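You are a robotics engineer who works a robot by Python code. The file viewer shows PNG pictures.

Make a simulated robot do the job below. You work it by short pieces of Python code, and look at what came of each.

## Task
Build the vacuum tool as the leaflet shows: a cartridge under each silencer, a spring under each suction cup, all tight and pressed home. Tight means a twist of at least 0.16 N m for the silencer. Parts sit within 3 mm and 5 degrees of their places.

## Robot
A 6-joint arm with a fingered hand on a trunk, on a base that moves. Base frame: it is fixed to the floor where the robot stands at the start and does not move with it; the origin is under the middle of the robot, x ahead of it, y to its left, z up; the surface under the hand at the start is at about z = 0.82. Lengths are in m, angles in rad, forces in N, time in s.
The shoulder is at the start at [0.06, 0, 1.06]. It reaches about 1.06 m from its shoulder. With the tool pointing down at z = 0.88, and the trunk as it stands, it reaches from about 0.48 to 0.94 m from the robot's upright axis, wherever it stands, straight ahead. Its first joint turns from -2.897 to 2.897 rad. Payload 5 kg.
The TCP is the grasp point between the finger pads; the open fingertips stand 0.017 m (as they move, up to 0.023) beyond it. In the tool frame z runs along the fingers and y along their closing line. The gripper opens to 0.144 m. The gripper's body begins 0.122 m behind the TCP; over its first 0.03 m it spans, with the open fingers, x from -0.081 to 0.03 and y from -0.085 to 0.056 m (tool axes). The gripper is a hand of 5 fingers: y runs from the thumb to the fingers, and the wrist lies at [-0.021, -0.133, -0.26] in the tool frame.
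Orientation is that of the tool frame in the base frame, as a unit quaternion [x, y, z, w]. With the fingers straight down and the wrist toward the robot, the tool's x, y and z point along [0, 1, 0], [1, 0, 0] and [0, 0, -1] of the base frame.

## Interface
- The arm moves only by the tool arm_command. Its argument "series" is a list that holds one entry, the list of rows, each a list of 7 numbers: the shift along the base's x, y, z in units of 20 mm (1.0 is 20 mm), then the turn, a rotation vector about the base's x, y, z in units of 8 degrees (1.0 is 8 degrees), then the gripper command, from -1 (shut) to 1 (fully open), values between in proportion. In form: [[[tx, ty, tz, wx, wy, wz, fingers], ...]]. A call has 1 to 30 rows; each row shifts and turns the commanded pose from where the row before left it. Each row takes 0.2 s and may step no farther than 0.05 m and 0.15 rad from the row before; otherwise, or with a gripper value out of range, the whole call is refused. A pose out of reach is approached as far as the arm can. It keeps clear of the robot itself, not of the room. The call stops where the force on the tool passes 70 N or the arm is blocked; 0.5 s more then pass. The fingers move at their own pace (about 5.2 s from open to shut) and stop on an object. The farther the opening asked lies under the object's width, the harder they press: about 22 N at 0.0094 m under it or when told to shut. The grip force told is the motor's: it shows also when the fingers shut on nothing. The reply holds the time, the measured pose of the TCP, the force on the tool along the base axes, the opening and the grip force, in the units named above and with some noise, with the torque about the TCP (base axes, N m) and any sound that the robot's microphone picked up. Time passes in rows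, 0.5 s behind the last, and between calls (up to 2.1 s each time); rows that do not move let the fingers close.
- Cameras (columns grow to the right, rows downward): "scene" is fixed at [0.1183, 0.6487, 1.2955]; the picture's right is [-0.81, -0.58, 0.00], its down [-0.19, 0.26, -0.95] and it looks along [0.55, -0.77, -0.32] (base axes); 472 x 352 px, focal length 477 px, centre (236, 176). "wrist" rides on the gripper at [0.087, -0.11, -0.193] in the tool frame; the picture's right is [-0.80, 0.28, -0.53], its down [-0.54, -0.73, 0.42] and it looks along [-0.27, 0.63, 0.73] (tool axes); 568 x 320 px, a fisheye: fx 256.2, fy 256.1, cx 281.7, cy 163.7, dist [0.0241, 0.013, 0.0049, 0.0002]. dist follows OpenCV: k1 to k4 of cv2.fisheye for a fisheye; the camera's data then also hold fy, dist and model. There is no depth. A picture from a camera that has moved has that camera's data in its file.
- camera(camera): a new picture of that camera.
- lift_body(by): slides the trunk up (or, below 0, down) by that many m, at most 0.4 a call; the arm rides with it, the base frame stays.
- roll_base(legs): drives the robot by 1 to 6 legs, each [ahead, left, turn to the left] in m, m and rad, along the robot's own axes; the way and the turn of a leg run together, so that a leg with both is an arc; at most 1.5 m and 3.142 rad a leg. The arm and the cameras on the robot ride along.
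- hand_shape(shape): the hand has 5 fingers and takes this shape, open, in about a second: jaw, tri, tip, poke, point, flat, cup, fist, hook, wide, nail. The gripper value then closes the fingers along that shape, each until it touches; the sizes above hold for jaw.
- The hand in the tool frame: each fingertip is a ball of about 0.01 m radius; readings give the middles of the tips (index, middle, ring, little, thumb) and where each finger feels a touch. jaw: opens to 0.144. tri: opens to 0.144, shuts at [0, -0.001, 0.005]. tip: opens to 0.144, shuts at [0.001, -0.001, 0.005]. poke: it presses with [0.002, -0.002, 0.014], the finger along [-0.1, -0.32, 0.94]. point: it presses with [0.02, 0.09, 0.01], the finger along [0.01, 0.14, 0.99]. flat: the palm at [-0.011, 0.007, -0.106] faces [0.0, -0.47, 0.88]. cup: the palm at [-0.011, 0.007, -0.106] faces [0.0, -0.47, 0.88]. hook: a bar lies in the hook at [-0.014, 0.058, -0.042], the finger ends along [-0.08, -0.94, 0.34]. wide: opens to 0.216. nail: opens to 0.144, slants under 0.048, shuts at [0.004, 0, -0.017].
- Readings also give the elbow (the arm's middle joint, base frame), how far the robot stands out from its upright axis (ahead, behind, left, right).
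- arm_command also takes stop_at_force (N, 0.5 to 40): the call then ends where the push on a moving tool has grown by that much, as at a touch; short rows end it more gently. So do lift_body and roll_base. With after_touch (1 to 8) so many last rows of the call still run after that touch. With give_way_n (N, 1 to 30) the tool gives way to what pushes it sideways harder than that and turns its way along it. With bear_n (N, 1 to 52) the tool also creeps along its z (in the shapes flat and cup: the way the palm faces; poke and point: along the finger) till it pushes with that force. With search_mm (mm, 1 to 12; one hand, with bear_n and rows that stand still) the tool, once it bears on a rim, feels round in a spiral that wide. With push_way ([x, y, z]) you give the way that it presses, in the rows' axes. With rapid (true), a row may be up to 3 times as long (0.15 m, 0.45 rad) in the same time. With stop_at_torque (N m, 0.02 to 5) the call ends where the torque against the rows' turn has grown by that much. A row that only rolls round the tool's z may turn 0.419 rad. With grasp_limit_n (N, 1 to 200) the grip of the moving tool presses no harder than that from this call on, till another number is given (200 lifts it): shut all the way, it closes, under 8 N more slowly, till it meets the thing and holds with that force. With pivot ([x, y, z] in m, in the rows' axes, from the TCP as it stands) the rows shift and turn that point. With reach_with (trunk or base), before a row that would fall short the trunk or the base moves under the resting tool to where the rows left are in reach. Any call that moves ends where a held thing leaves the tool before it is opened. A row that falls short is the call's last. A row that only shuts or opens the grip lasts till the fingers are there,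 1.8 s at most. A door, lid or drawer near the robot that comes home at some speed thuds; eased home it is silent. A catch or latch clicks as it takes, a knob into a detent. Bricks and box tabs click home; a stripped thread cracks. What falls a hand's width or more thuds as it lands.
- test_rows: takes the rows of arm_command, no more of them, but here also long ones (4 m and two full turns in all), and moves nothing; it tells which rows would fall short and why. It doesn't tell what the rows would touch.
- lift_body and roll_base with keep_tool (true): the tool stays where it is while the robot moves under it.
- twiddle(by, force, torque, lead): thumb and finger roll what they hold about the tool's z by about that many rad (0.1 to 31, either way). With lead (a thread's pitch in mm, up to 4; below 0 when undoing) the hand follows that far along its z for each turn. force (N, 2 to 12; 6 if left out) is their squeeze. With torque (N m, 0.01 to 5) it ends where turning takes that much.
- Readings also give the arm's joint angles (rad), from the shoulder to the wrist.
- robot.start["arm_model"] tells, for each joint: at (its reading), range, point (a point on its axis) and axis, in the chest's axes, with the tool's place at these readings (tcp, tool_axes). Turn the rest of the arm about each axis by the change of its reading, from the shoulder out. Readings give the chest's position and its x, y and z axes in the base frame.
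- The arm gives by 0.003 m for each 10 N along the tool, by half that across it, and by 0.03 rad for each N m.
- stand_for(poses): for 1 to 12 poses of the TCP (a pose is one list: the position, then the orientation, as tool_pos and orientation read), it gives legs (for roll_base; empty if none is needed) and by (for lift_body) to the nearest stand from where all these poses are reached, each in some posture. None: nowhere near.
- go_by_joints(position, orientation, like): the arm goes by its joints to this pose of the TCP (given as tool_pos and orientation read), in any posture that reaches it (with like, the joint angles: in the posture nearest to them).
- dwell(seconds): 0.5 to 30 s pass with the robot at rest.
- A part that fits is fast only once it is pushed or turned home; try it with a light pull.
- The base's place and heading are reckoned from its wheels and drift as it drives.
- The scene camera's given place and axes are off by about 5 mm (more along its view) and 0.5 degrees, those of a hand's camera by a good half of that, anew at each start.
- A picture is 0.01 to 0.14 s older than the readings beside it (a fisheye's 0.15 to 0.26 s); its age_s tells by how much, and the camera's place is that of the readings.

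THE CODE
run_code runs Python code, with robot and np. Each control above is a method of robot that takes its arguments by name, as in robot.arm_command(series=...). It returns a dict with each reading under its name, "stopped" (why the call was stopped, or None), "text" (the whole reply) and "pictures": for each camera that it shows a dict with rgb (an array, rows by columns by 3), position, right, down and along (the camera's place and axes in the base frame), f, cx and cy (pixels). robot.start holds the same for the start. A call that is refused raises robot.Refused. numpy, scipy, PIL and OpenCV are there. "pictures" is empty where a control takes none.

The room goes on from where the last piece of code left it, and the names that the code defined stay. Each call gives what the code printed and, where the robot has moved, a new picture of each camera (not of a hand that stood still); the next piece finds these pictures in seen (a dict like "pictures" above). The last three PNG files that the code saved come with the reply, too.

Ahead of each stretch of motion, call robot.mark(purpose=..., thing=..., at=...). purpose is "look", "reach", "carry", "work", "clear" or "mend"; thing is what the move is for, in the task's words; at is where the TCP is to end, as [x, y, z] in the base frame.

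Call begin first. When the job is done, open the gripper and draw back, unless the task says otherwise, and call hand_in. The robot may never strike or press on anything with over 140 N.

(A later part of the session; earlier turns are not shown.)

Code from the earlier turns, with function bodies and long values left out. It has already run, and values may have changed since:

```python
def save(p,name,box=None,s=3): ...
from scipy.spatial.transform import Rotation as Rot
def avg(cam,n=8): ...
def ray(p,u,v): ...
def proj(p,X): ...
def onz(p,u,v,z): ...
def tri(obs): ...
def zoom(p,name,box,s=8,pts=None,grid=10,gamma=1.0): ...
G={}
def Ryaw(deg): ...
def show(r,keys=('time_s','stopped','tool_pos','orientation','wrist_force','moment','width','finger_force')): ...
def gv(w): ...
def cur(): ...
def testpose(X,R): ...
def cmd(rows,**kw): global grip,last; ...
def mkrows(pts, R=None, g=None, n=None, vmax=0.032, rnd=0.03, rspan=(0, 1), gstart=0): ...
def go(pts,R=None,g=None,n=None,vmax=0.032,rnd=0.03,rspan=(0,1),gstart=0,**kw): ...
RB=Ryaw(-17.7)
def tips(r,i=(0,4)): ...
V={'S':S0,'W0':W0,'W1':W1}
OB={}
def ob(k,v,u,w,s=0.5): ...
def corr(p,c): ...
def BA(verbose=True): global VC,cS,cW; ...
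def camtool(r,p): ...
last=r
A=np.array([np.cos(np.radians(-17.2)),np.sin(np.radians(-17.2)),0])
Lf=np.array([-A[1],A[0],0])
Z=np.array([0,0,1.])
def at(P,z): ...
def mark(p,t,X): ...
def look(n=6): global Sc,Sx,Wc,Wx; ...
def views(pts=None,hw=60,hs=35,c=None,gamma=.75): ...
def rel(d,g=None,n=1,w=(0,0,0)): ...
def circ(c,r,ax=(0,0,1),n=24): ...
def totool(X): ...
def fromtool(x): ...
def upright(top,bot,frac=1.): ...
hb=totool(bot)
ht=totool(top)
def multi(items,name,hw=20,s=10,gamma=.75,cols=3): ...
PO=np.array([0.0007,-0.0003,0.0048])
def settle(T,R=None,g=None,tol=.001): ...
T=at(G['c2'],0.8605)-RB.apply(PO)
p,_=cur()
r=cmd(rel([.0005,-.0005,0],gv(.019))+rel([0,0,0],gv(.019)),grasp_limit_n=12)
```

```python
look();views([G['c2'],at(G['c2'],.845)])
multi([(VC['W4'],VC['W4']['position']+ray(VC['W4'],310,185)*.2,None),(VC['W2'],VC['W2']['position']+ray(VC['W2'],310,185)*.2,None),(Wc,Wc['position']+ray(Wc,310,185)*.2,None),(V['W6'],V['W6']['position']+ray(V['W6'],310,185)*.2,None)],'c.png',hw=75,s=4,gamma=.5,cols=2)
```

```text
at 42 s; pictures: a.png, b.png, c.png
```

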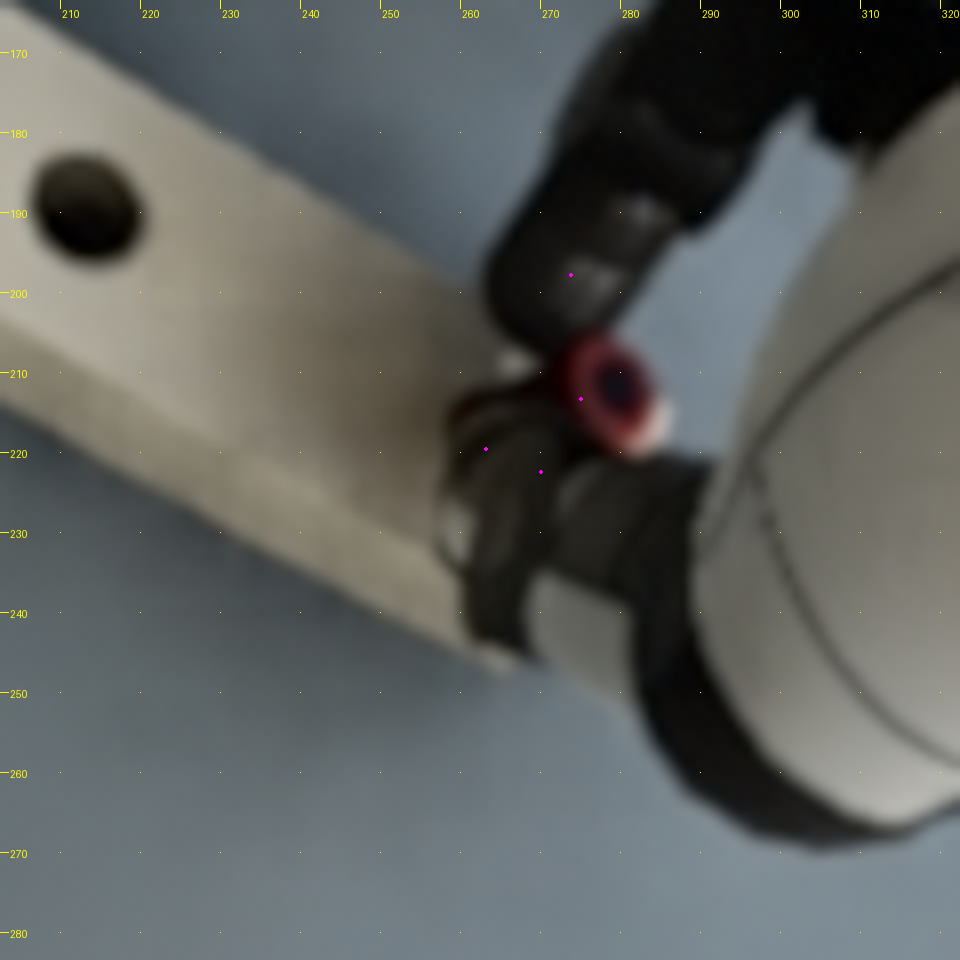

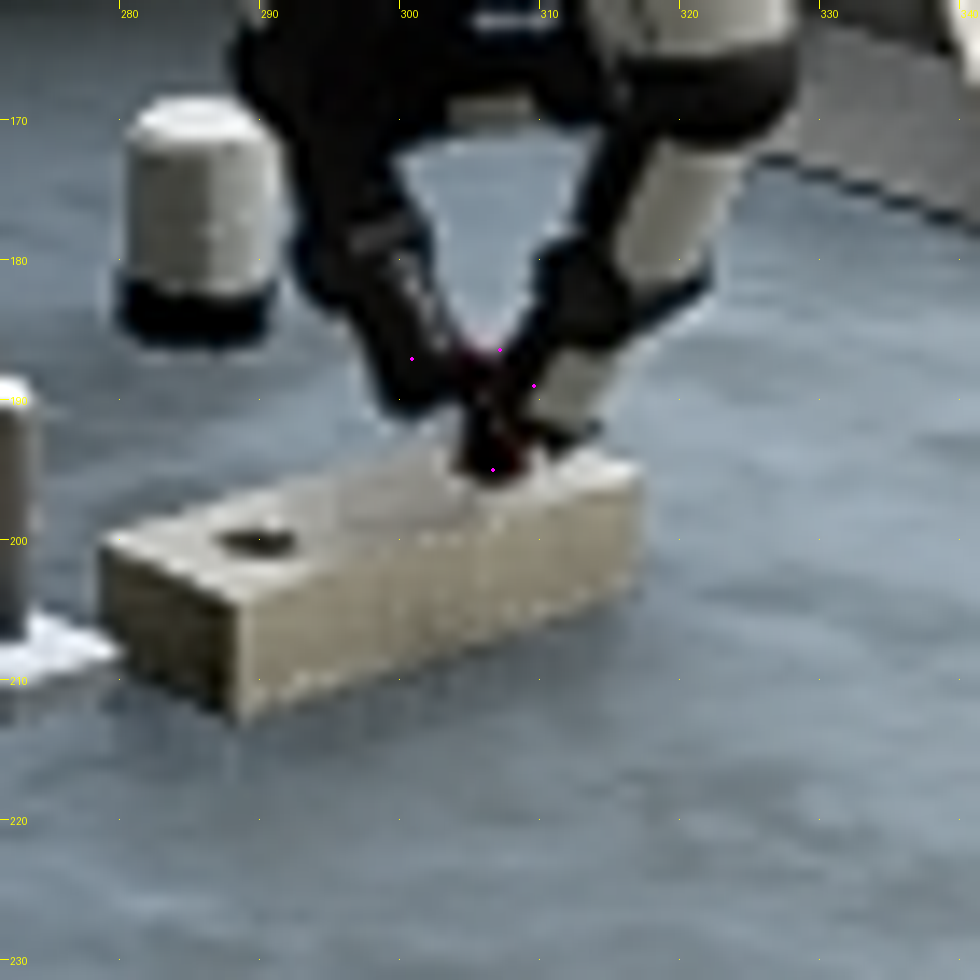

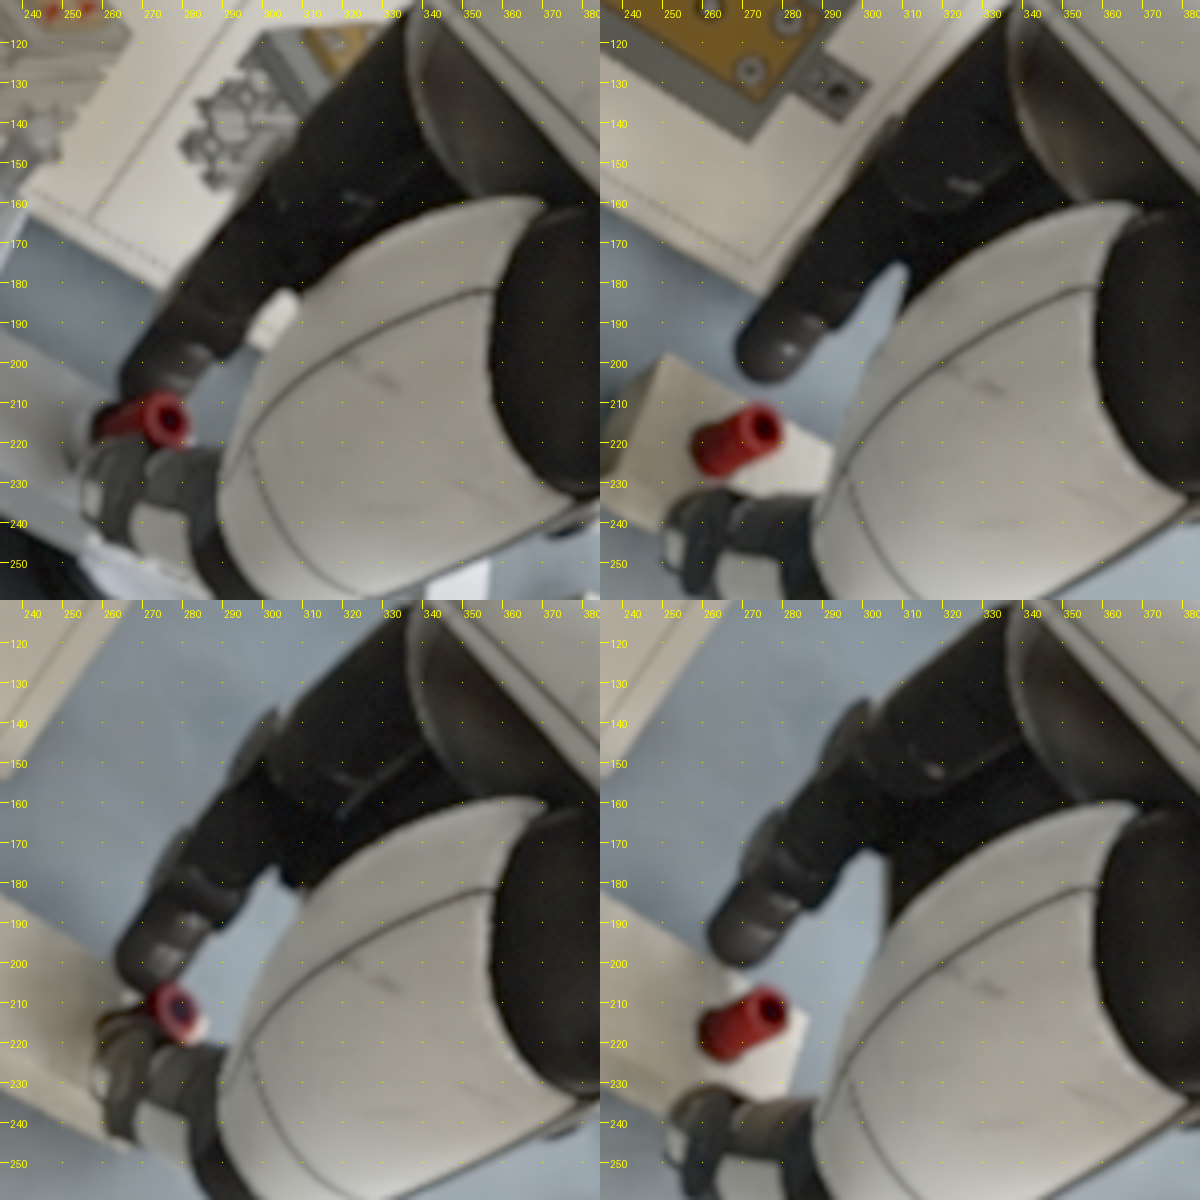

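```python
mark('mend','cartridge',cur()[0])
r=cmd(rel([0,0,0],gv(.05)));print(r['text'])
```

```text
time_s: 43.4
tool_pos: [0.6306, -0.3995, 0.8653]
orientation: [0.807, 0.59, 0.0, -0.003]
wrist_force: [-0.2, -0.4, 0.8]
mean force: [0.07, 0.82, 0.11]
moment: [0.02, -0.01, 0.0]
width: 0.0481
finger_force: 0.0
shape: tip
fingertips: [[-0.0003, 0.0354, 0.0056], [-0.0116, -0.0055, -0.067], [-0.0355, -0.0117, -0.0798], [-0.0523, -0.0097, -0.0902], [-0.0001, -0.0357, 0.0052]]
joint angles: [0.716, 0.571, 0.0, 1.63, 0.517, 0.48, -1.047]
elbow: [0.2293, -0.1476, 1.3372]
joints allow a turn about the tool's z of: [0.0, -1.571]
trunk travel left (down, up): [-0.469, 0.121]
robot x, y, heading: [-0.0023, 0.0012, 0.005]
stands out: [0.702, 0.319, 0.319, 0.494]
chest position: [-0.0, -0.0013, 1.0596]
chest axes: [[1.0, 0.0, -0.0011], [0.0, 1.0, 0.0008], [0.0011, -0.0008, 1.0]]
at 43 s; pictures: scene, wrist
```

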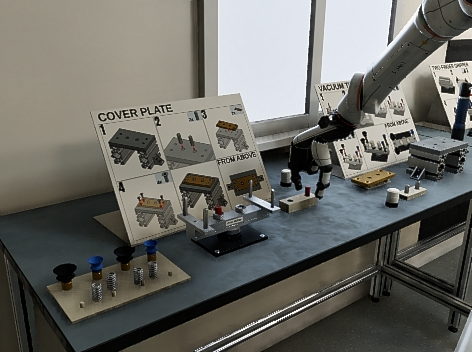

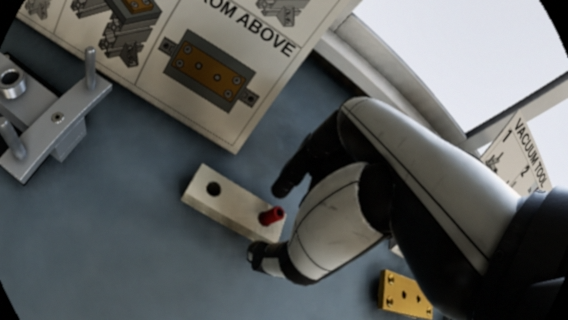

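```python
look();views([G['c2'],at(G['c2'],.845),fromtool(PO)],hw=45,hs=25);print(totool(G['c2']))
```

```text
[ 0.0012  0.0001 -0.0033]
at 43 s; pictures: a.png, b.png
```

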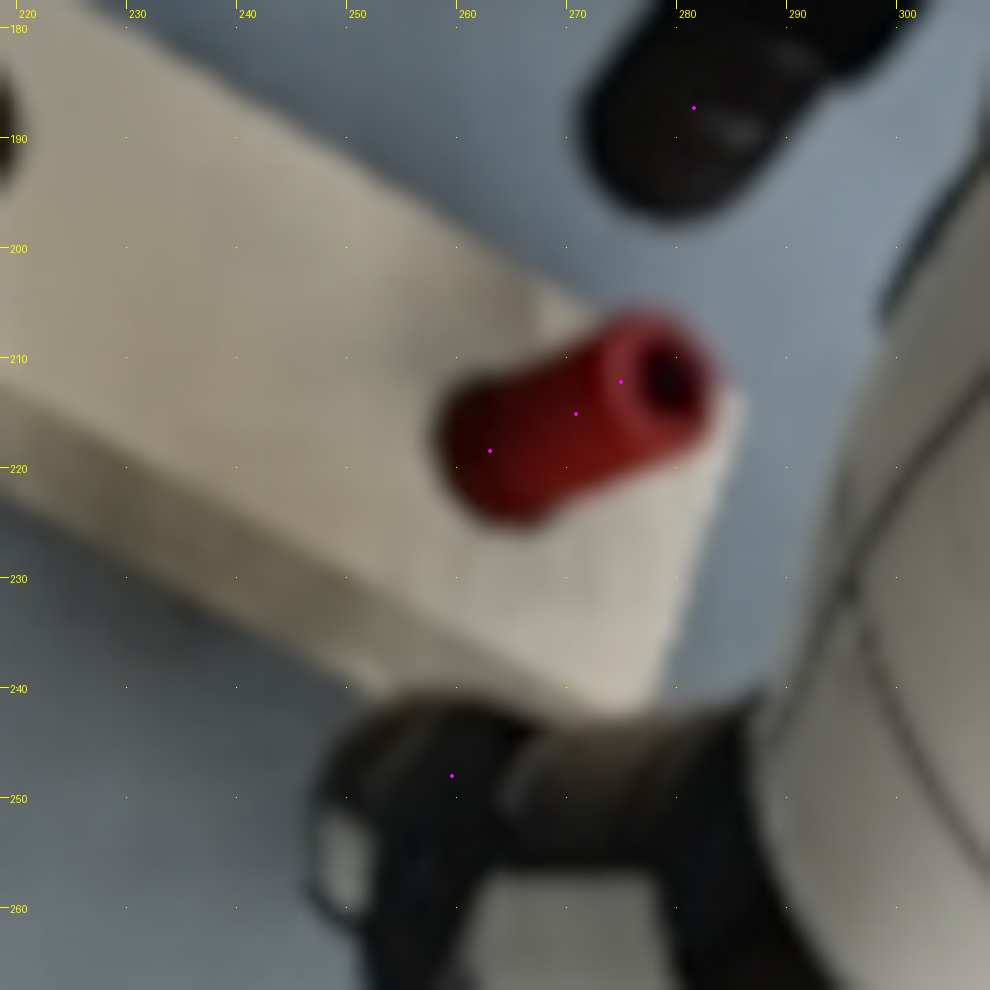

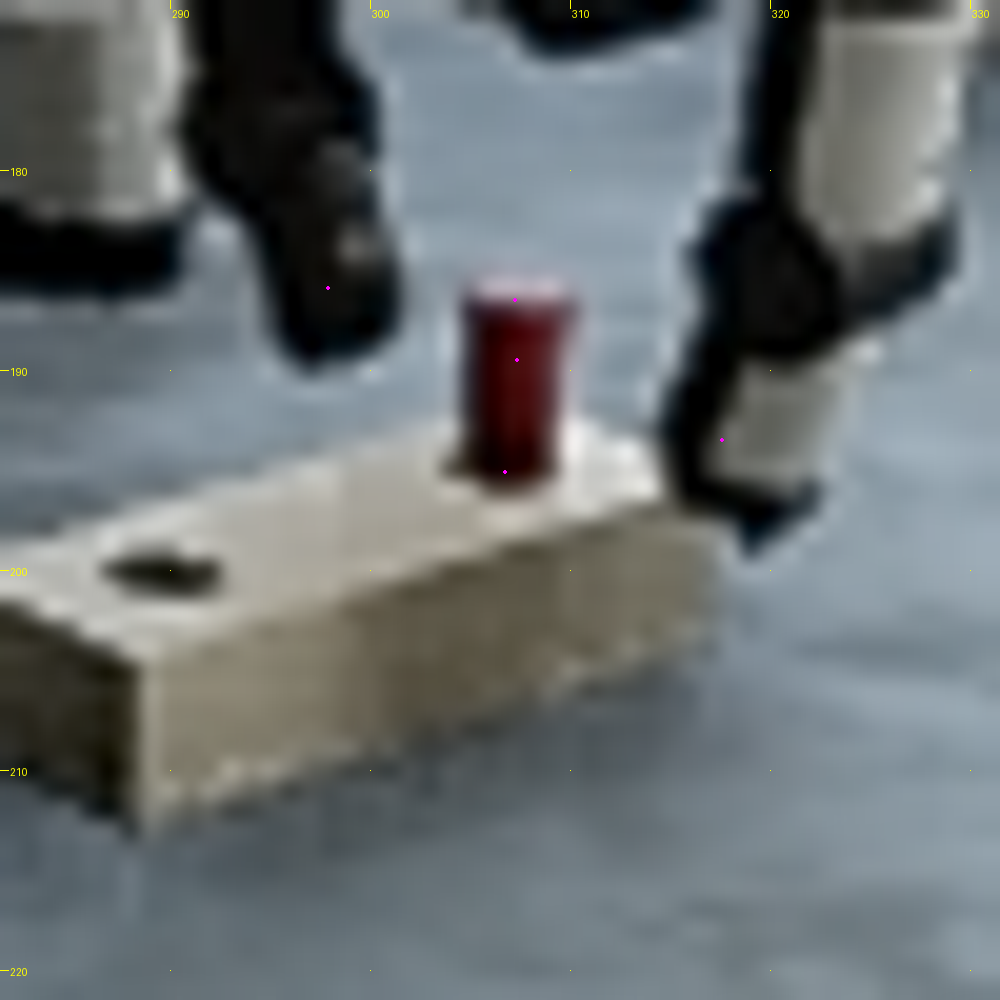

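```python
mark('reach','cartridge',cur()[0]-.001*Lf)
r=cmd(rel(-.001*Lf+.001*A,gv(.03),2)+rel([0,0,0],-1),grasp_limit_n=12);print(r['text'])
look();views([G['c2'],at(G['c2'],.845),fromtool(PO)],hw=45,hs=25)
```

```text
time_s: 46.1
tool_pos: [0.6322, -0.399, 0.8632]
orientation: [0.807, 0.59, 0.0, -0.002]
wrist_force: [3.6, -1.7, 0.0]
moment: [-0.02, -0.03, -0.01]
width: 0.0077
finger_force: 11.9
shape: tip
fingertips: [[0.0022, 0.0153, 0.0055], [-0.012, -0.0059, -0.0761], [-0.0342, -0.0093, -0.0871], [-0.0515, -0.0104, -0.0945], [0.0003, -0.0131, 0.0043]]
touch: [[-0.0002, 0.0081, 0.0066], -, -, -, [-0.0004, -0.0056, 0.0022]]
joint angles: [0.716, 0.574, 0.0, 1.627, 0.522, 0.478, -1.052]
elbow: [0.231, -0.1476, 1.335]
joints allow a turn about the tool's z of: [0.0, -1.396]
trunk travel left (down, up): [-0.469, 0.121]
robot x, y, heading: [-0.0023, 0.0012, 0.005]
stands out: [0.693, 0.319, 0.319, 0.495]
chest position: [0.0003, -0.0013, 1.0596]
chest axes: [[1.0, 0.0, -0.0013], [0.0, 1.0, 0.0009], [0.0013, -0.0009, 1.0]]
at 46 s; pictures: scene, wrist, a.png, b.png
```

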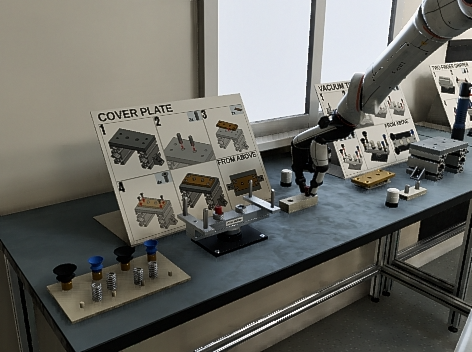

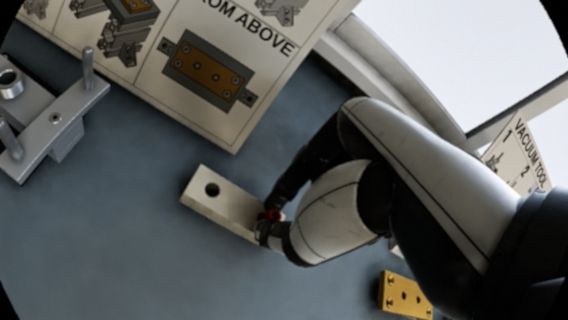

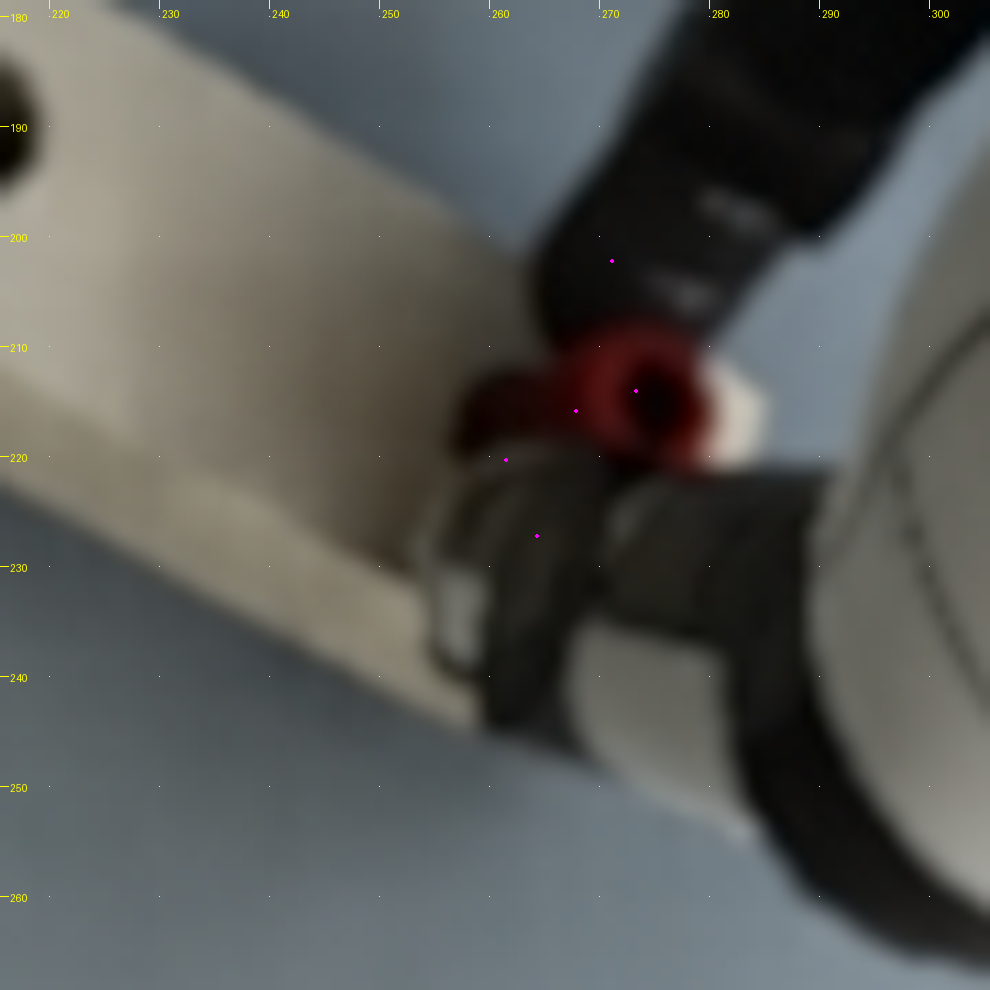

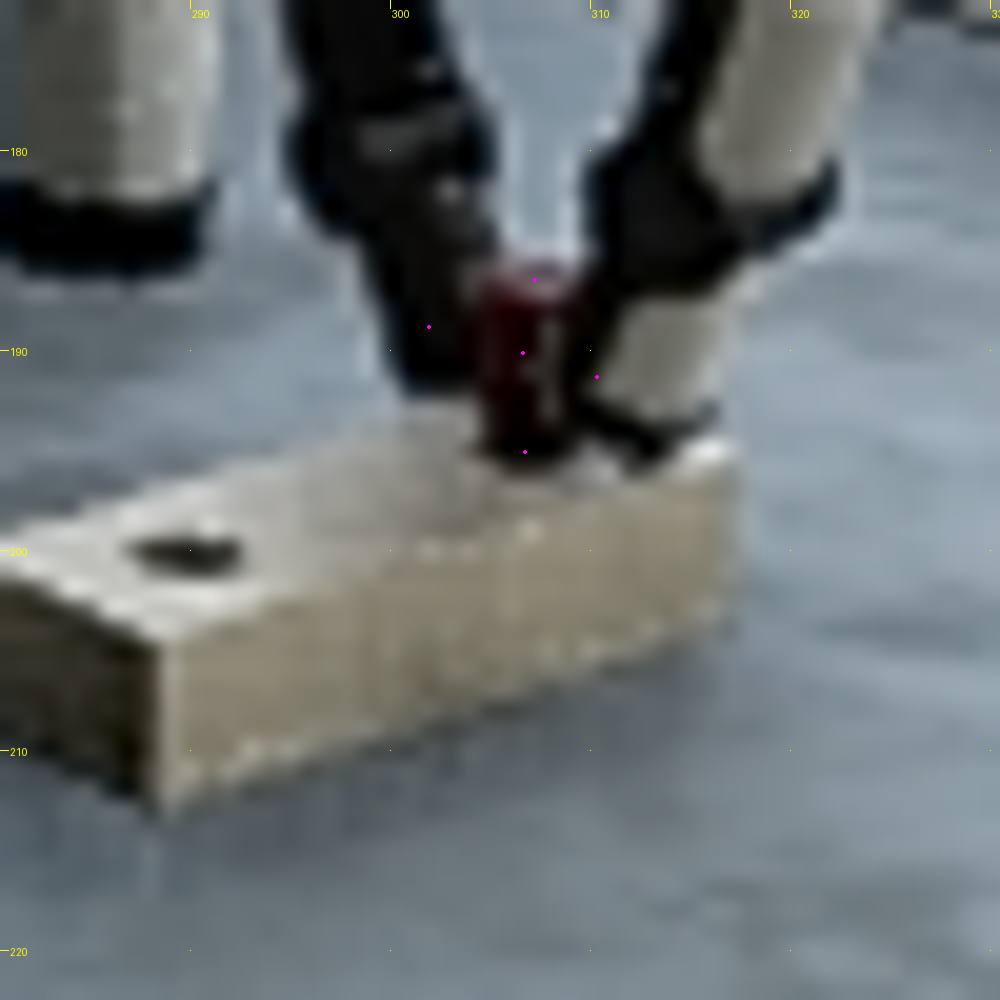

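```python
p,_=cur()
Rt=Rot.from_rotvec(np.radians(-2)*Lf)*RB
T=at(G['portR'],0.906)-Rt.apply(hb)
mark('carry','cartridge',T)
r=go([at(p,0.985),at(T,0.985),T],Rt,rnd=.05,rspan=(.3,.9))
look();views([G['portR'],fromtool(ht),fromtool(hb)],hw=40,hs=25);print(r['text'])
```

```text
{'time_s': 51.0, 'stopped': None, 'tool_pos': [0.6665, -0.1445, 0.9445], 'orientation': [0.808, 0.589, 0.01, 0.014], 'wrist_force': [-0.2, 0.2, 0.3], 'moment': [-0.02, 0.0, 0.01], 'width': 0.0078, 'finger_force': 11.9}
time_s: 51.0
tool_pos: [0.6665, -0.1445, 0.9445]
orientation: [0.808, 0.589, 0.01, 0.014]
wrist_force: [-0.2, 0.2, 0.3]
moment: [-0.02, 0.0, 0.01]
width: 0.0078
finger_force: 11.9
shape: tip
fingertips: [[0.0019, 0.0139, 0.0058], [-0.0121, -0.0033, -0.0839], [-0.0359, -0.0063, -0.0928], [-0.0529, -0.0092, -0.0997], [0.001, -0.0148, 0.0042]]
touch: [[0.0011, 0.0075, 0.0066], -, -, -, [0.0, -0.0073, 0.0044]]
joint angles: [0.257, 0.22, 0.0, 1.941, -0.202, 0.347, 0.065]
elbow: [0.1723, -0.0296, 1.3962]
joints allow a turn about the tool's z of: [0.0, 0.0]
trunk travel left (down, up): [-0.469, 0.121]
robot x, y, heading: [-0.0023, 0.0012, 0.005]
stands out: [0.722, 0.319, 0.319, 0.319]
chest position: [0.0011, 0.0, 1.0595]
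chest axes: [[1.0, 0.0, -0.001], [0.0, 1.0, 0.0], [0.001, 0.0, 1.0]]
at 51 s; pictures: scene, wrist, a.png, b.png
```

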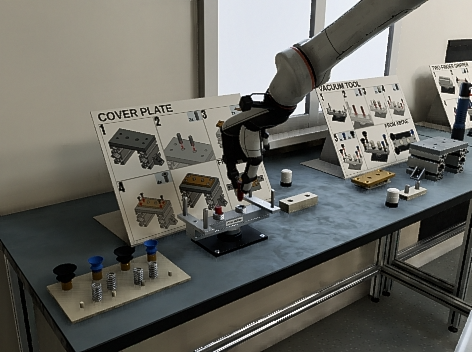

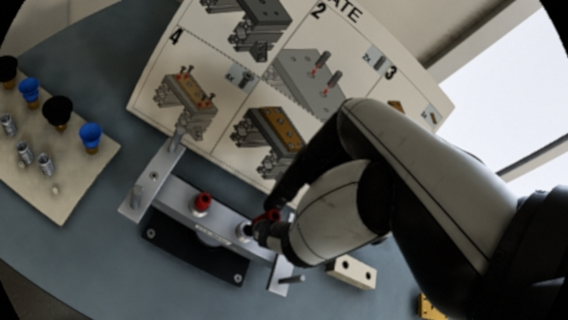

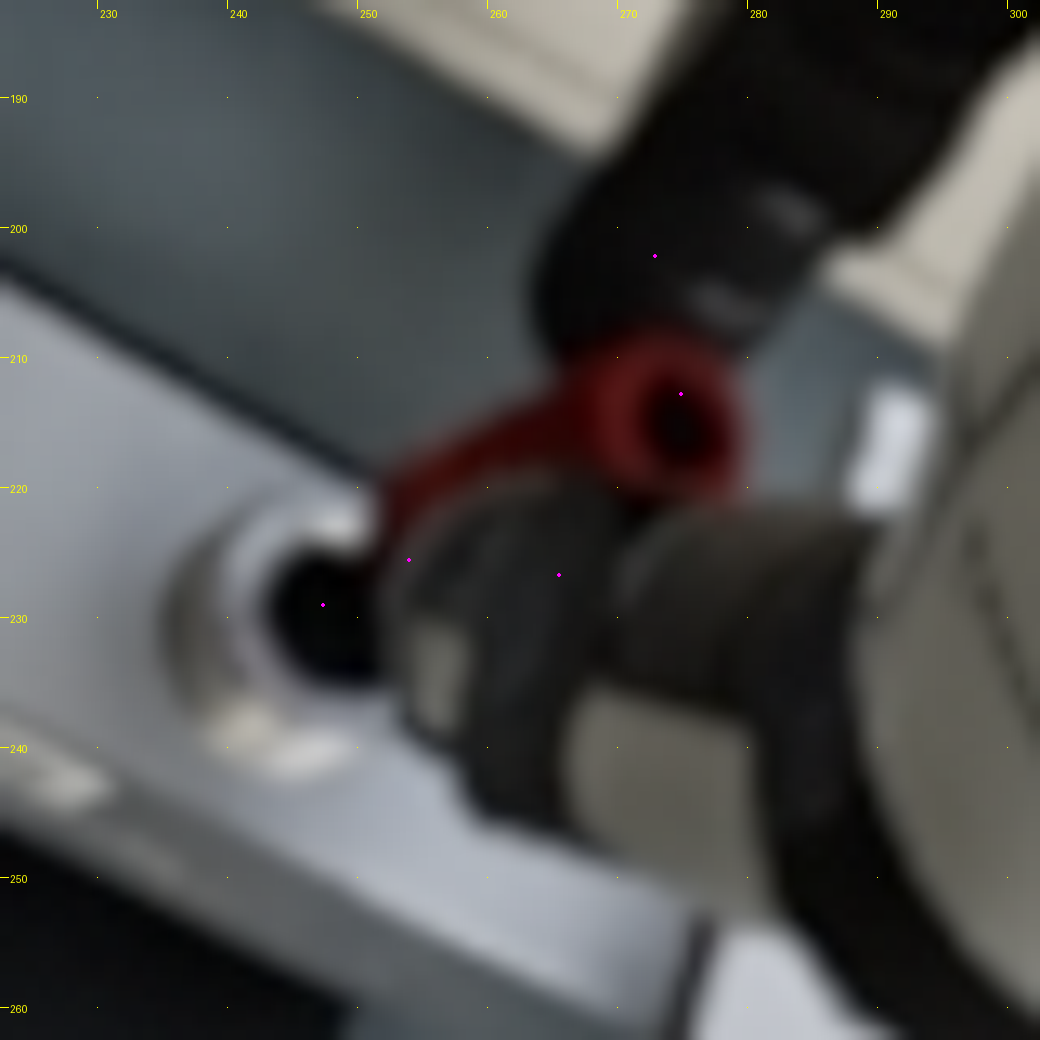

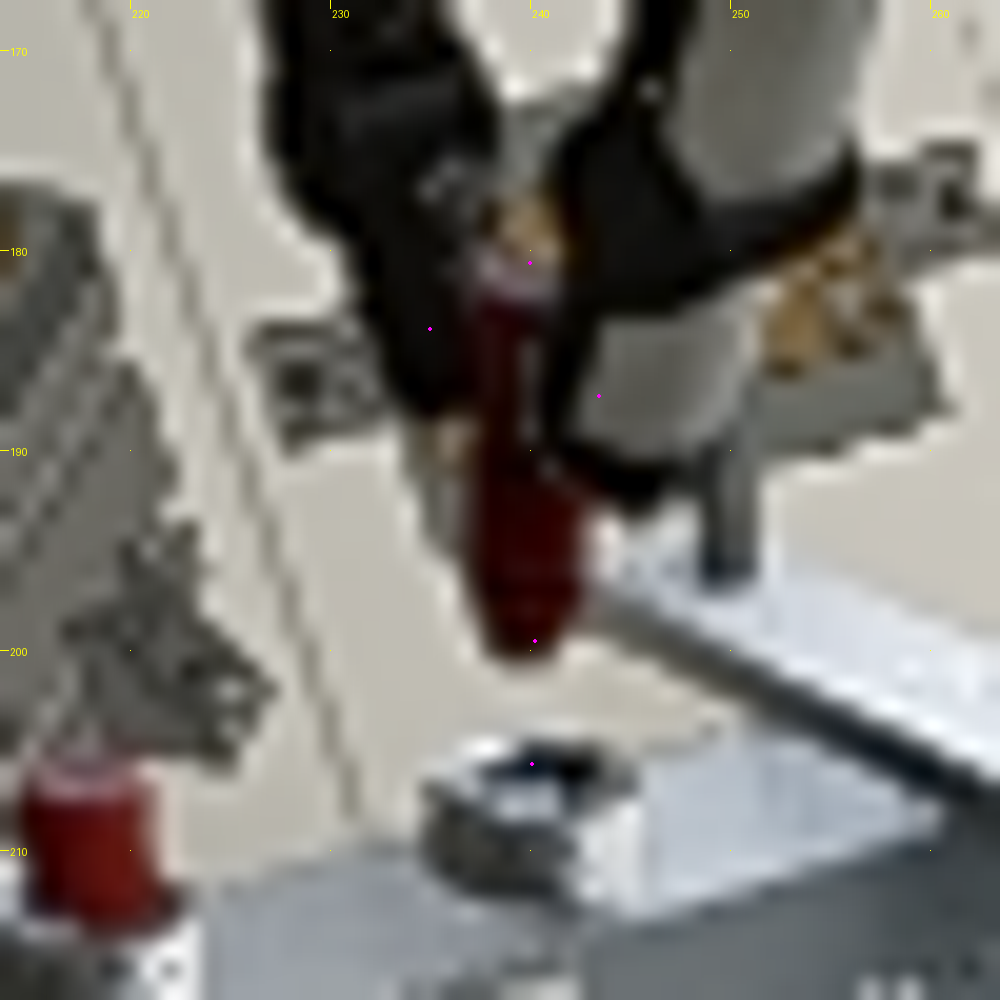

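```python
V['W7']=Wx;ob('portR','W7',248.2,229.2)
top,res=tri([(Wc,274,215.2),(Sc,239.5,181.3)]);print(top,res)
bot,res=tri([(Wc,254.3,225.5),(Sc,239.6,200)]);print(bot,res)
hb=totool(bot);ht=totool(top);Rn=cur()[1]
T=at(G['portR'],0.897)-Rn.apply(hb)
mark('carry','cartridge',at(T,.9065))
r=go([T],None,n=3);e=G['portR']-fromtool(hb);print(fromtool(hb),fromtool(ht),e)
e[2]=0
if np.linalg.norm(e)<0.0012: e*=0
dz=cur()[0][2]-.9055
r=cmd(rel(e*.6+[0,0,-.002])+rel([0,0,-(dz-.002)],n=7),stop_at_force=5);show(r);print(fromtool(hb),fromtool(ht))
if fromtool(hb)[2]<.876:
    p,_=cur();mark('clear','cartridge',at(p,.95))
    r=cmd(rel([0,0,.0005],gv(.056))+rel([0,0,.001],gv(.056))+mkrows([at(p,.95)],None,gv(.056),n=5));print(r['text'])
    look();views([G['portR'],at(G['portR'],.909),at(G['portL'],.9095)],hw=75,hs=35)
```

```text
[ 0.6628 -0.1409  0.9507] [array([-0.6, -1.3]), array([0.6, 0. ])]
[ 0.6648 -0.1436  0.9064] [array([-0.3, -0.6]), array([0.3, 0. ])]
{'time_s': 52.0, 'stopped': None, 'tool_pos': [0.664, -0.1428, 0.9349], 'orientation': [0.808, 0.589, 0.01, 0.014], 'wrist_force': [-0.2, -0.1, -0.3], 'moment': [0.0, 0.01, 0.01], 'width': 0.0078, 'finger_force': 12.0}
[ 0.6623 -0.1419  0.8968] [ 0.6603 -0.1392  0.9411] [ 0.0006  0.0001 -0.0027]
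{'time_s': 54.1, 'stopped': None, 'tool_pos': [0.6633, -0.1444, 0.9079], 'orientation': [0.808, 0.589, 0.012, 0.016], 'wrist_force': [2.6, -1.8, 1.7], 'moment': [-0.04, -0.01, 0.02], 'width': 0.0082, 'finger_force': 12.1}
[ 0.6618 -0.1435  0.8698] [ 0.6596 -0.1408  0.9141]
time_s: 57.9
tool_pos: [0.6637, -0.1421, 0.9507]
orientation: [0.808, 0.589, 0.012, 0.016]
wrist_force: [-0.6, -0.3, 0.5]
moment: [0.04, -0.01, 0.0]
width: 0.056
finger_force: 0.0
shape: tip
fingertips: [[-0.0007, 0.0388, 0.0054], [-0.013, -0.0053, -0.0668], [-0.0352, -0.0104, -0.0794], [-0.0524, -0.012, -0.0882], [-0.0011, -0.0397, 0.0034]]
joint angles: [0.253, 0.206, 0.0, 1.95, -0.211, 0.353, 0.073]
elbow: [0.166, -0.0309, 1.3988]
joints allow a turn about the tool's z of: [0.0, 0.0]
trunk travel left (down, up): [-0.469, 0.121]
robot x, y, heading: [-0.0023, 0.0012, 0.005]
stands out: [0.735, 0.319, 0.319, 0.319]
chest position: [0.001, 0.0001, 1.0595]
chest axes: [[1.0, 0.0, -0.001], [0.0, 1.0, -0.0001], [0.001, 0.0001, 1.0]]
at 58 s; pictures: scene, wrist, a.png, b.png
```

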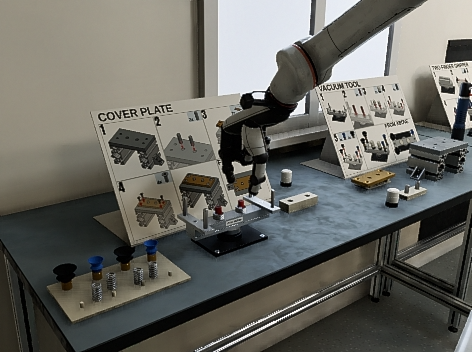

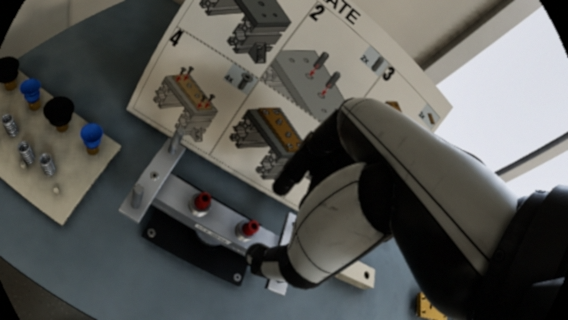

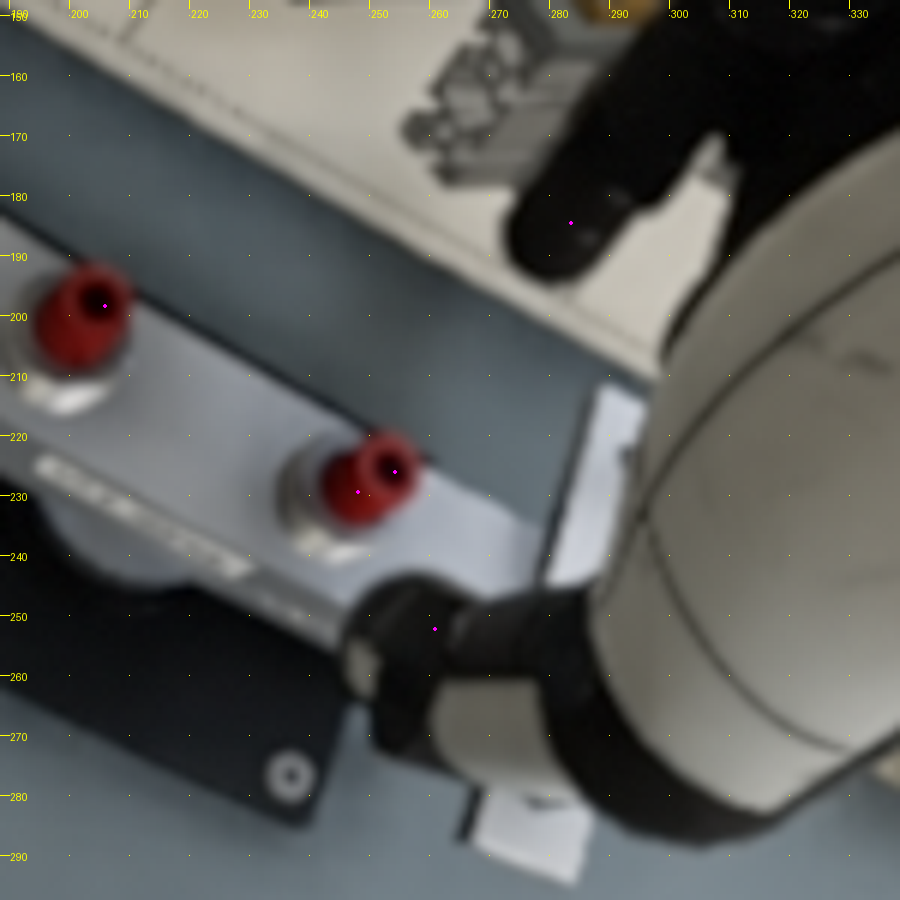

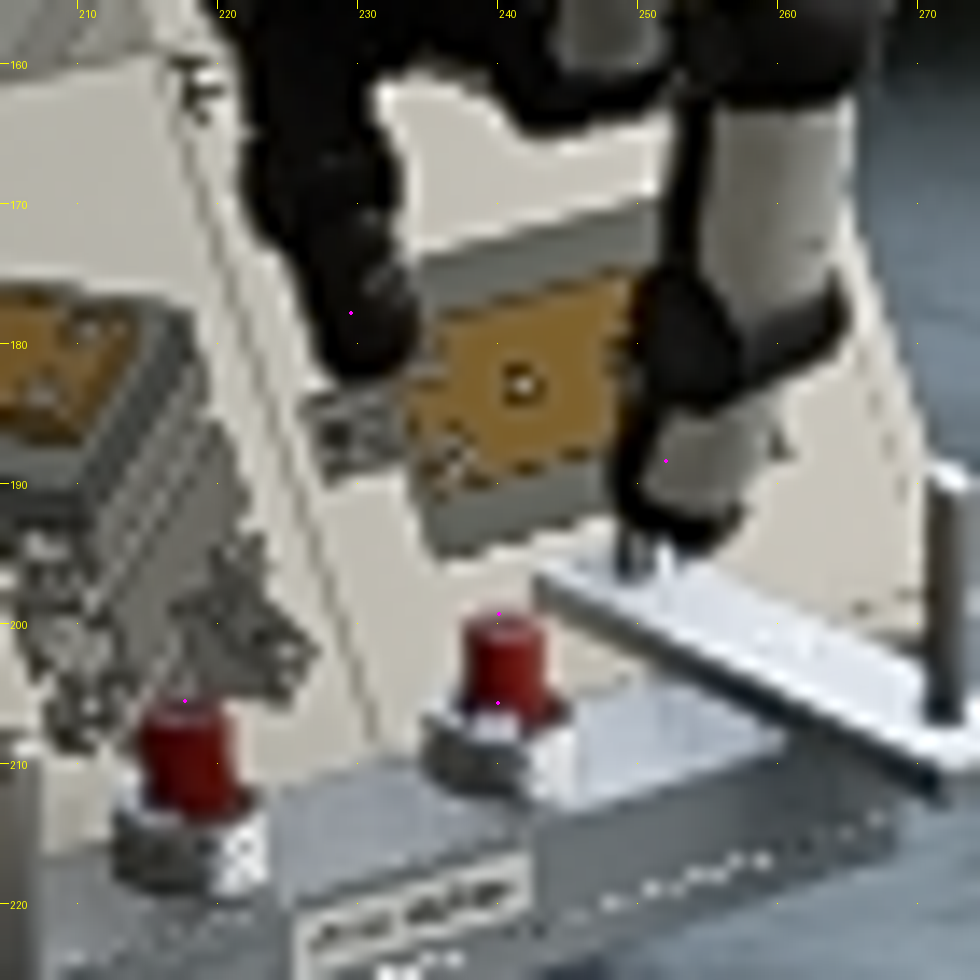

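```python
V['W8']=Wx;ob('scrR','W8',236.8,276.7);ob('barRFo','W8',284.7,295)
BA(['sil1','sil2','portL','portR','postRF'])
S=VC['S']
print('table',tri([(S,288.3,212.8),(VC['W2'],229.5,233),(VC['W1'],219,240)]))
print('sil1',onz(S,285.4,184.3,.8205),onz(S,286,170.3,.86));print('sil2',onz(S,391.2,204.7,.8205),onz(S,393,190,.86))
a=onz(S,345,178.5,.826);print('vac BL',a)
print('vac TL',onz(S,314,83.5,1.088),'TR',onz(S,397,75.5,1.088),'foot',onz(S,299.5,163,.821))
print('plate',onz(S,366,183,.835),onz(S,350,179,.835),'dowelblock',onz(S,398,194,.83),onz(S,406.5,196,.83),'dowel',onz(S,406,192,.83),'bridge',onz(S,406,173,.82),onz(S,434,180,.82))
for d in(-1,1):print(robot.test_rows(series=[[[0,0,0,0,0,d,0.]]*10])['text'][:300])
```

```text
cost 37.19118267247546 190 cS [ 0.0017  0.0013  0.001  -0.0037  0.0042 -0.0033] cW [ 0.0036  0.0009 -0.0078 -0.0009  0.0053  0.003 ] sd [0.0012 0.0011 0.0029 0.0019 0.002  0.002 ]
portL [ 0.6804 -0.0847  0.8946] S(-0.2,-0.2) W0(-0.3,-0.1) W1(0.1,0.1) W3(0.1,-0.0)
portR [ 0.6628 -0.1422  0.8947] S(-0.0,-0.6) W0(0.0,-0.1) W1(0.2,-0.1) W2(-0.1,0.2) W7(-0.2,-0.0)
postRF [ 0.6096 -0.1862  0.9304] S(-0.0,0.1) W0(1.6,-0.6) W1(-0.1,0.2) W2(0.0,-0.0) W3(-0.3,0.0) W4(0.0,0.2) W5(0.1,-0.1)
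sil1 [ 0.7428 -0.4819  0.8691] S(-0.4,-0.3) W0(-0.2,0.5)
sil2 [ 0.4496 -0.5284  0.8592] S(0.6,0.1) W0(0.1,-0.6)
fix W1 [0.1 1. ]
fix W1 [ 1.3 -0.3]
fix S [ 0.2 -0.4]
fix S [-0.3 -0.1]
table (array([ 0.6382, -0.3158,  0.8224]), [array([-0.,  0.]), array([ 0.3, -0. ]), array([-0.2,  0. ])])
sil1 [ 0.7491 -0.4958  0.8205] [ 0.7537 -0.5044  0.86  ]
sil2 [ 0.4496 -0.5227  0.8205] [ 0.4505 -0.5263  0.86  ]
vac BL [ 0.6236 -0.6304  0.826 ]
vac TL [ 0.7648 -0.6763  1.088 ] TR [ 0.6237 -1.0218  1.088 ] foot [ 0.8129 -0.7009  0.821 ]
plate [ 0.5501 -0.6047  0.835 ] [ 0.6003 -0.6103  0.835 ] dowelblock [ 0.4527 -0.585   0.83  ] [ 0.4296 -0.5835  0.83  ] dowel [ 0.4398 -0.6129  0.83  ] bridge [ 0.4969 -0.8074  0.82  ] [ 0.4092 -0.7908  0.82  ]
every row is in reach
fingertips at the last pose, as now bent (base frame): [[0.658, -0.181, 0.945], [0.652, -0.133, 1.016], [0.631, -0.125, 1.028], [0.614, -0.12, 1.037], [0.669, -0.104, 0.944]]
every row is in reach
fingertips at the last pose, as now bent (base frame): [[0.682, -0.108, 0.945], [0.672, -0.155, 1.016], [0.689, -0.17, 1.028], [0.702, -0.18, 1.037], [0.646, -0.177, 0.944]]
at 58 s; pictures: scene, wrist
```

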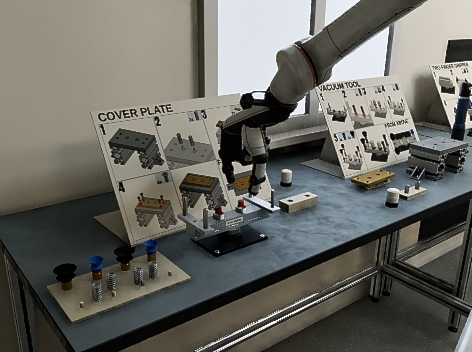

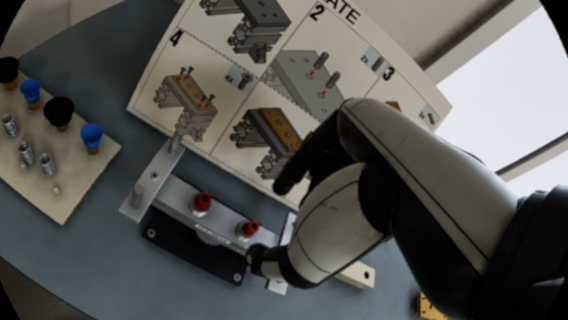

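```python
s1=np.array([.750,-.498,.861]);R1=Ryaw(-25)
pts=[at(s1-.115*A,.965),at(s1,.905)]
rows=mkrows(pts,R1,gv(.056),rnd=.07)
t=robot.test_rows(series=[[[float(x) for x in q] for q in rows+rel([0,0,-.05],n=2)]])['text'];print(t[:300])
if t.startswith('every'):
    mark('reach','silencer',at(s1,.855))
    r=cmd(rows);print(r['text'])
    look();views([s1,at(s1,.821)],hw=60,hs=30)
```

```text
every row is in reach
fingertips at the last pose, as now bent (base frame): [[0.785, -0.515, 0.848], [0.74, -0.508, 0.921], [0.726, -0.525, 0.933], [0.717, -0.54, 0.942], [0.715, -0.482, 0.85]]
time_s: 63.2
tool_pos: [0.7496, -0.4977, 0.9054]
orientation: [0.842, 0.539, 0.0, -0.002]
wrist_force: [0.3, -0.2, -0.4]
moment: [-0.03, 0.01, 0.01]
width: 0.056
finger_force: 0.1
shape: tip
fingertips: [[-0.0007, 0.0388, 0.0054], [-0.013, -0.0053, -0.0668], [-0.0352, -0.0104, -0.0794], [-0.0524, -0.012, -0.0882], [-0.0011, -0.0397, 0.0034]]
joint angles: [0.691, 0.983, 0.0, 0.824, 0.017, 0.838, -0.604]
elbow: [0.304, -0.201, 1.2214]
joints allow a turn about the tool's z of: [1.047, -0.349]
trunk travel left (down, up): [-0.469, 0.121]
robot x, y, heading: [-0.0023, 0.0012, 0.005]
stands out: [0.821, 0.319, 0.319, 0.593]
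chest position: [0.0018, -0.0009, 1.0599]
chest axes: [[1.0, 0.0, -0.0015], [0.0, 1.0, 0.0011], [0.0015, -0.0011, 1.0]]
at 63 s; pictures: scene, wrist, a.png, b.png
```

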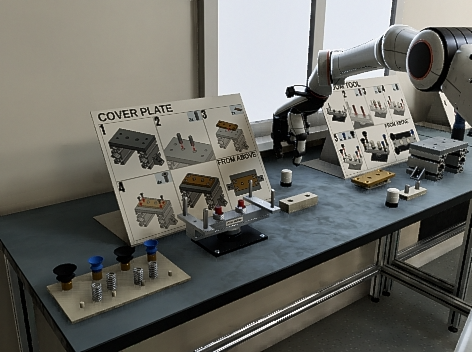

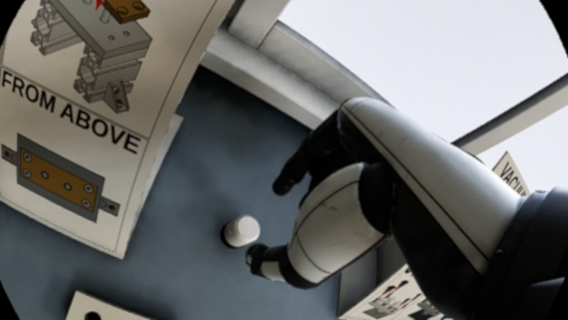

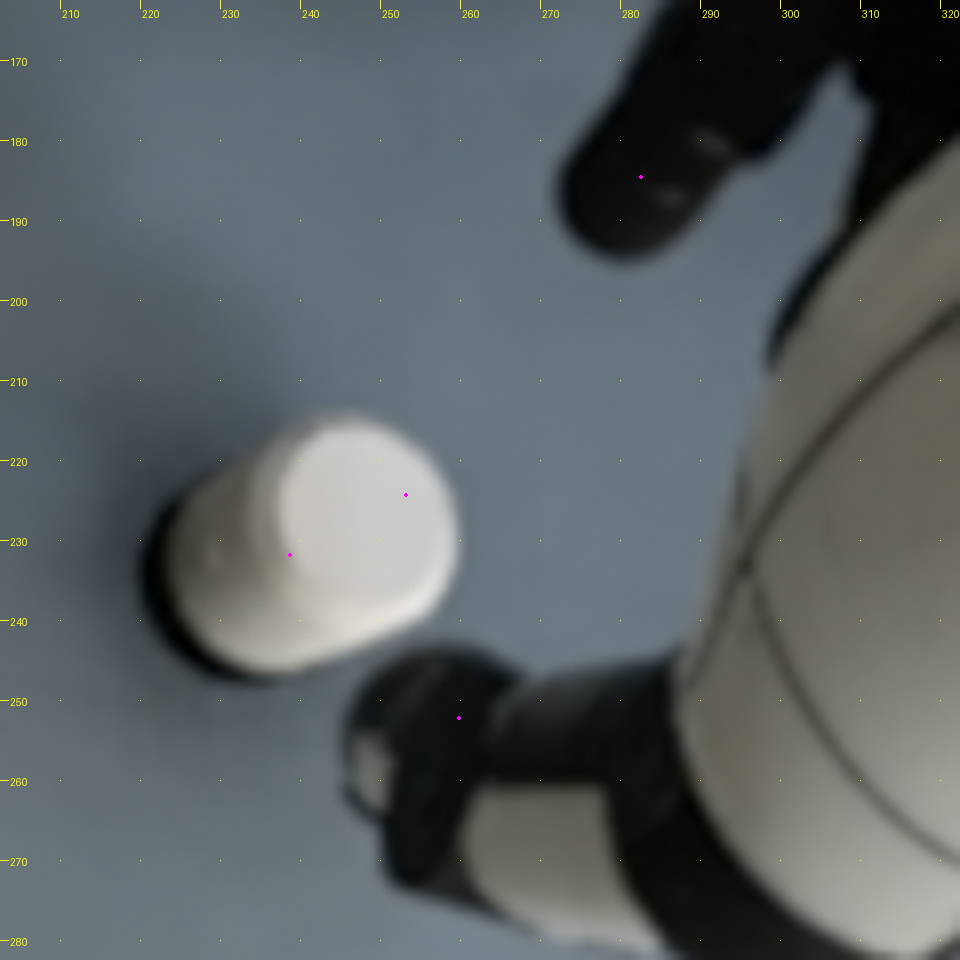

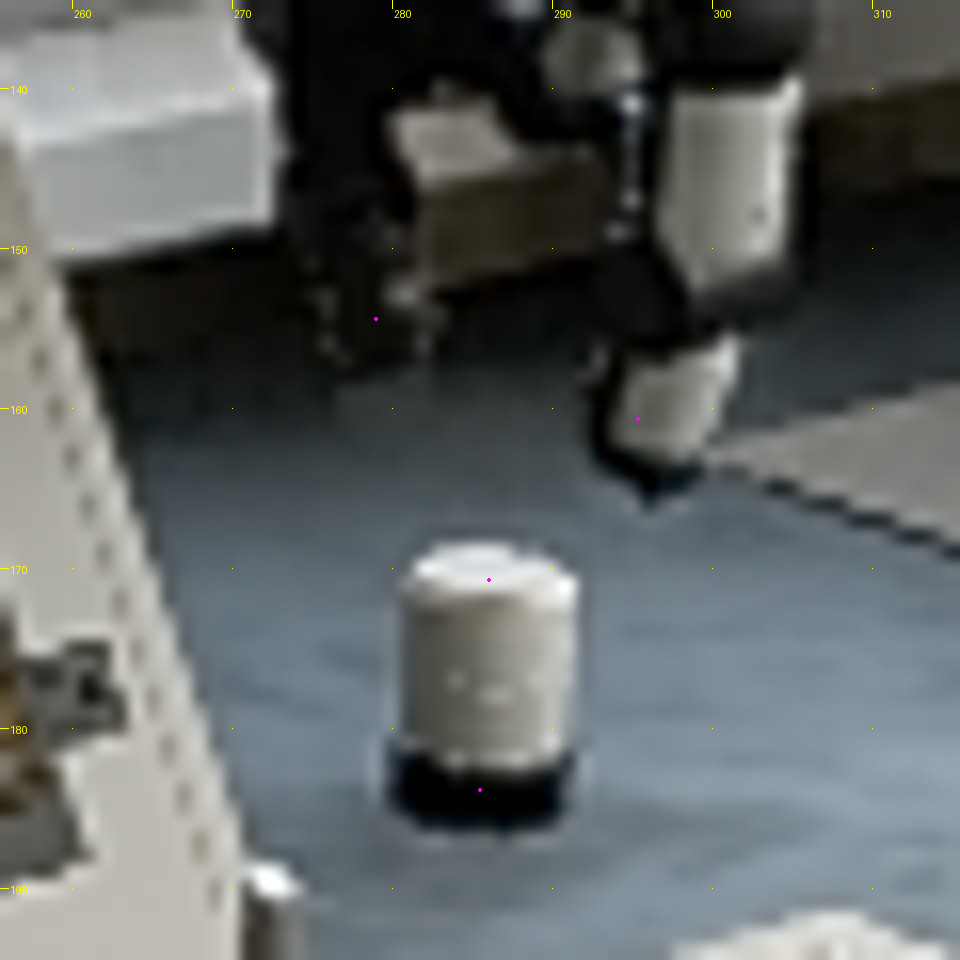

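```python
V['W9']=Wx
OB['sil1']={};ob('sil1','W9',248.3,227);ob('sil1','S',286.1,169.9)
s1,res=tri([(Wc,248.3,227),(Sc,286.1,169.9)]);print(s1,res)
views(np.vstack([circ(s1,.013),circ(s1-.002*Z,.015),circ(at(s1,.822),.016),circ(at(s1,.83),.016)]),hw=55,hs=30)
zoom(Wc,'c.png',(0,100,180,280),6,proj(Wc,np.array([G[k] for k in('leafBR','la','lb','lc','ld','le')])))
```

```text
[ 0.7449 -0.4888  0.8671] [array([0., 0.]), array([-0., -0.])]
at 63 s; pictures: a.png, b.png, c.png
```

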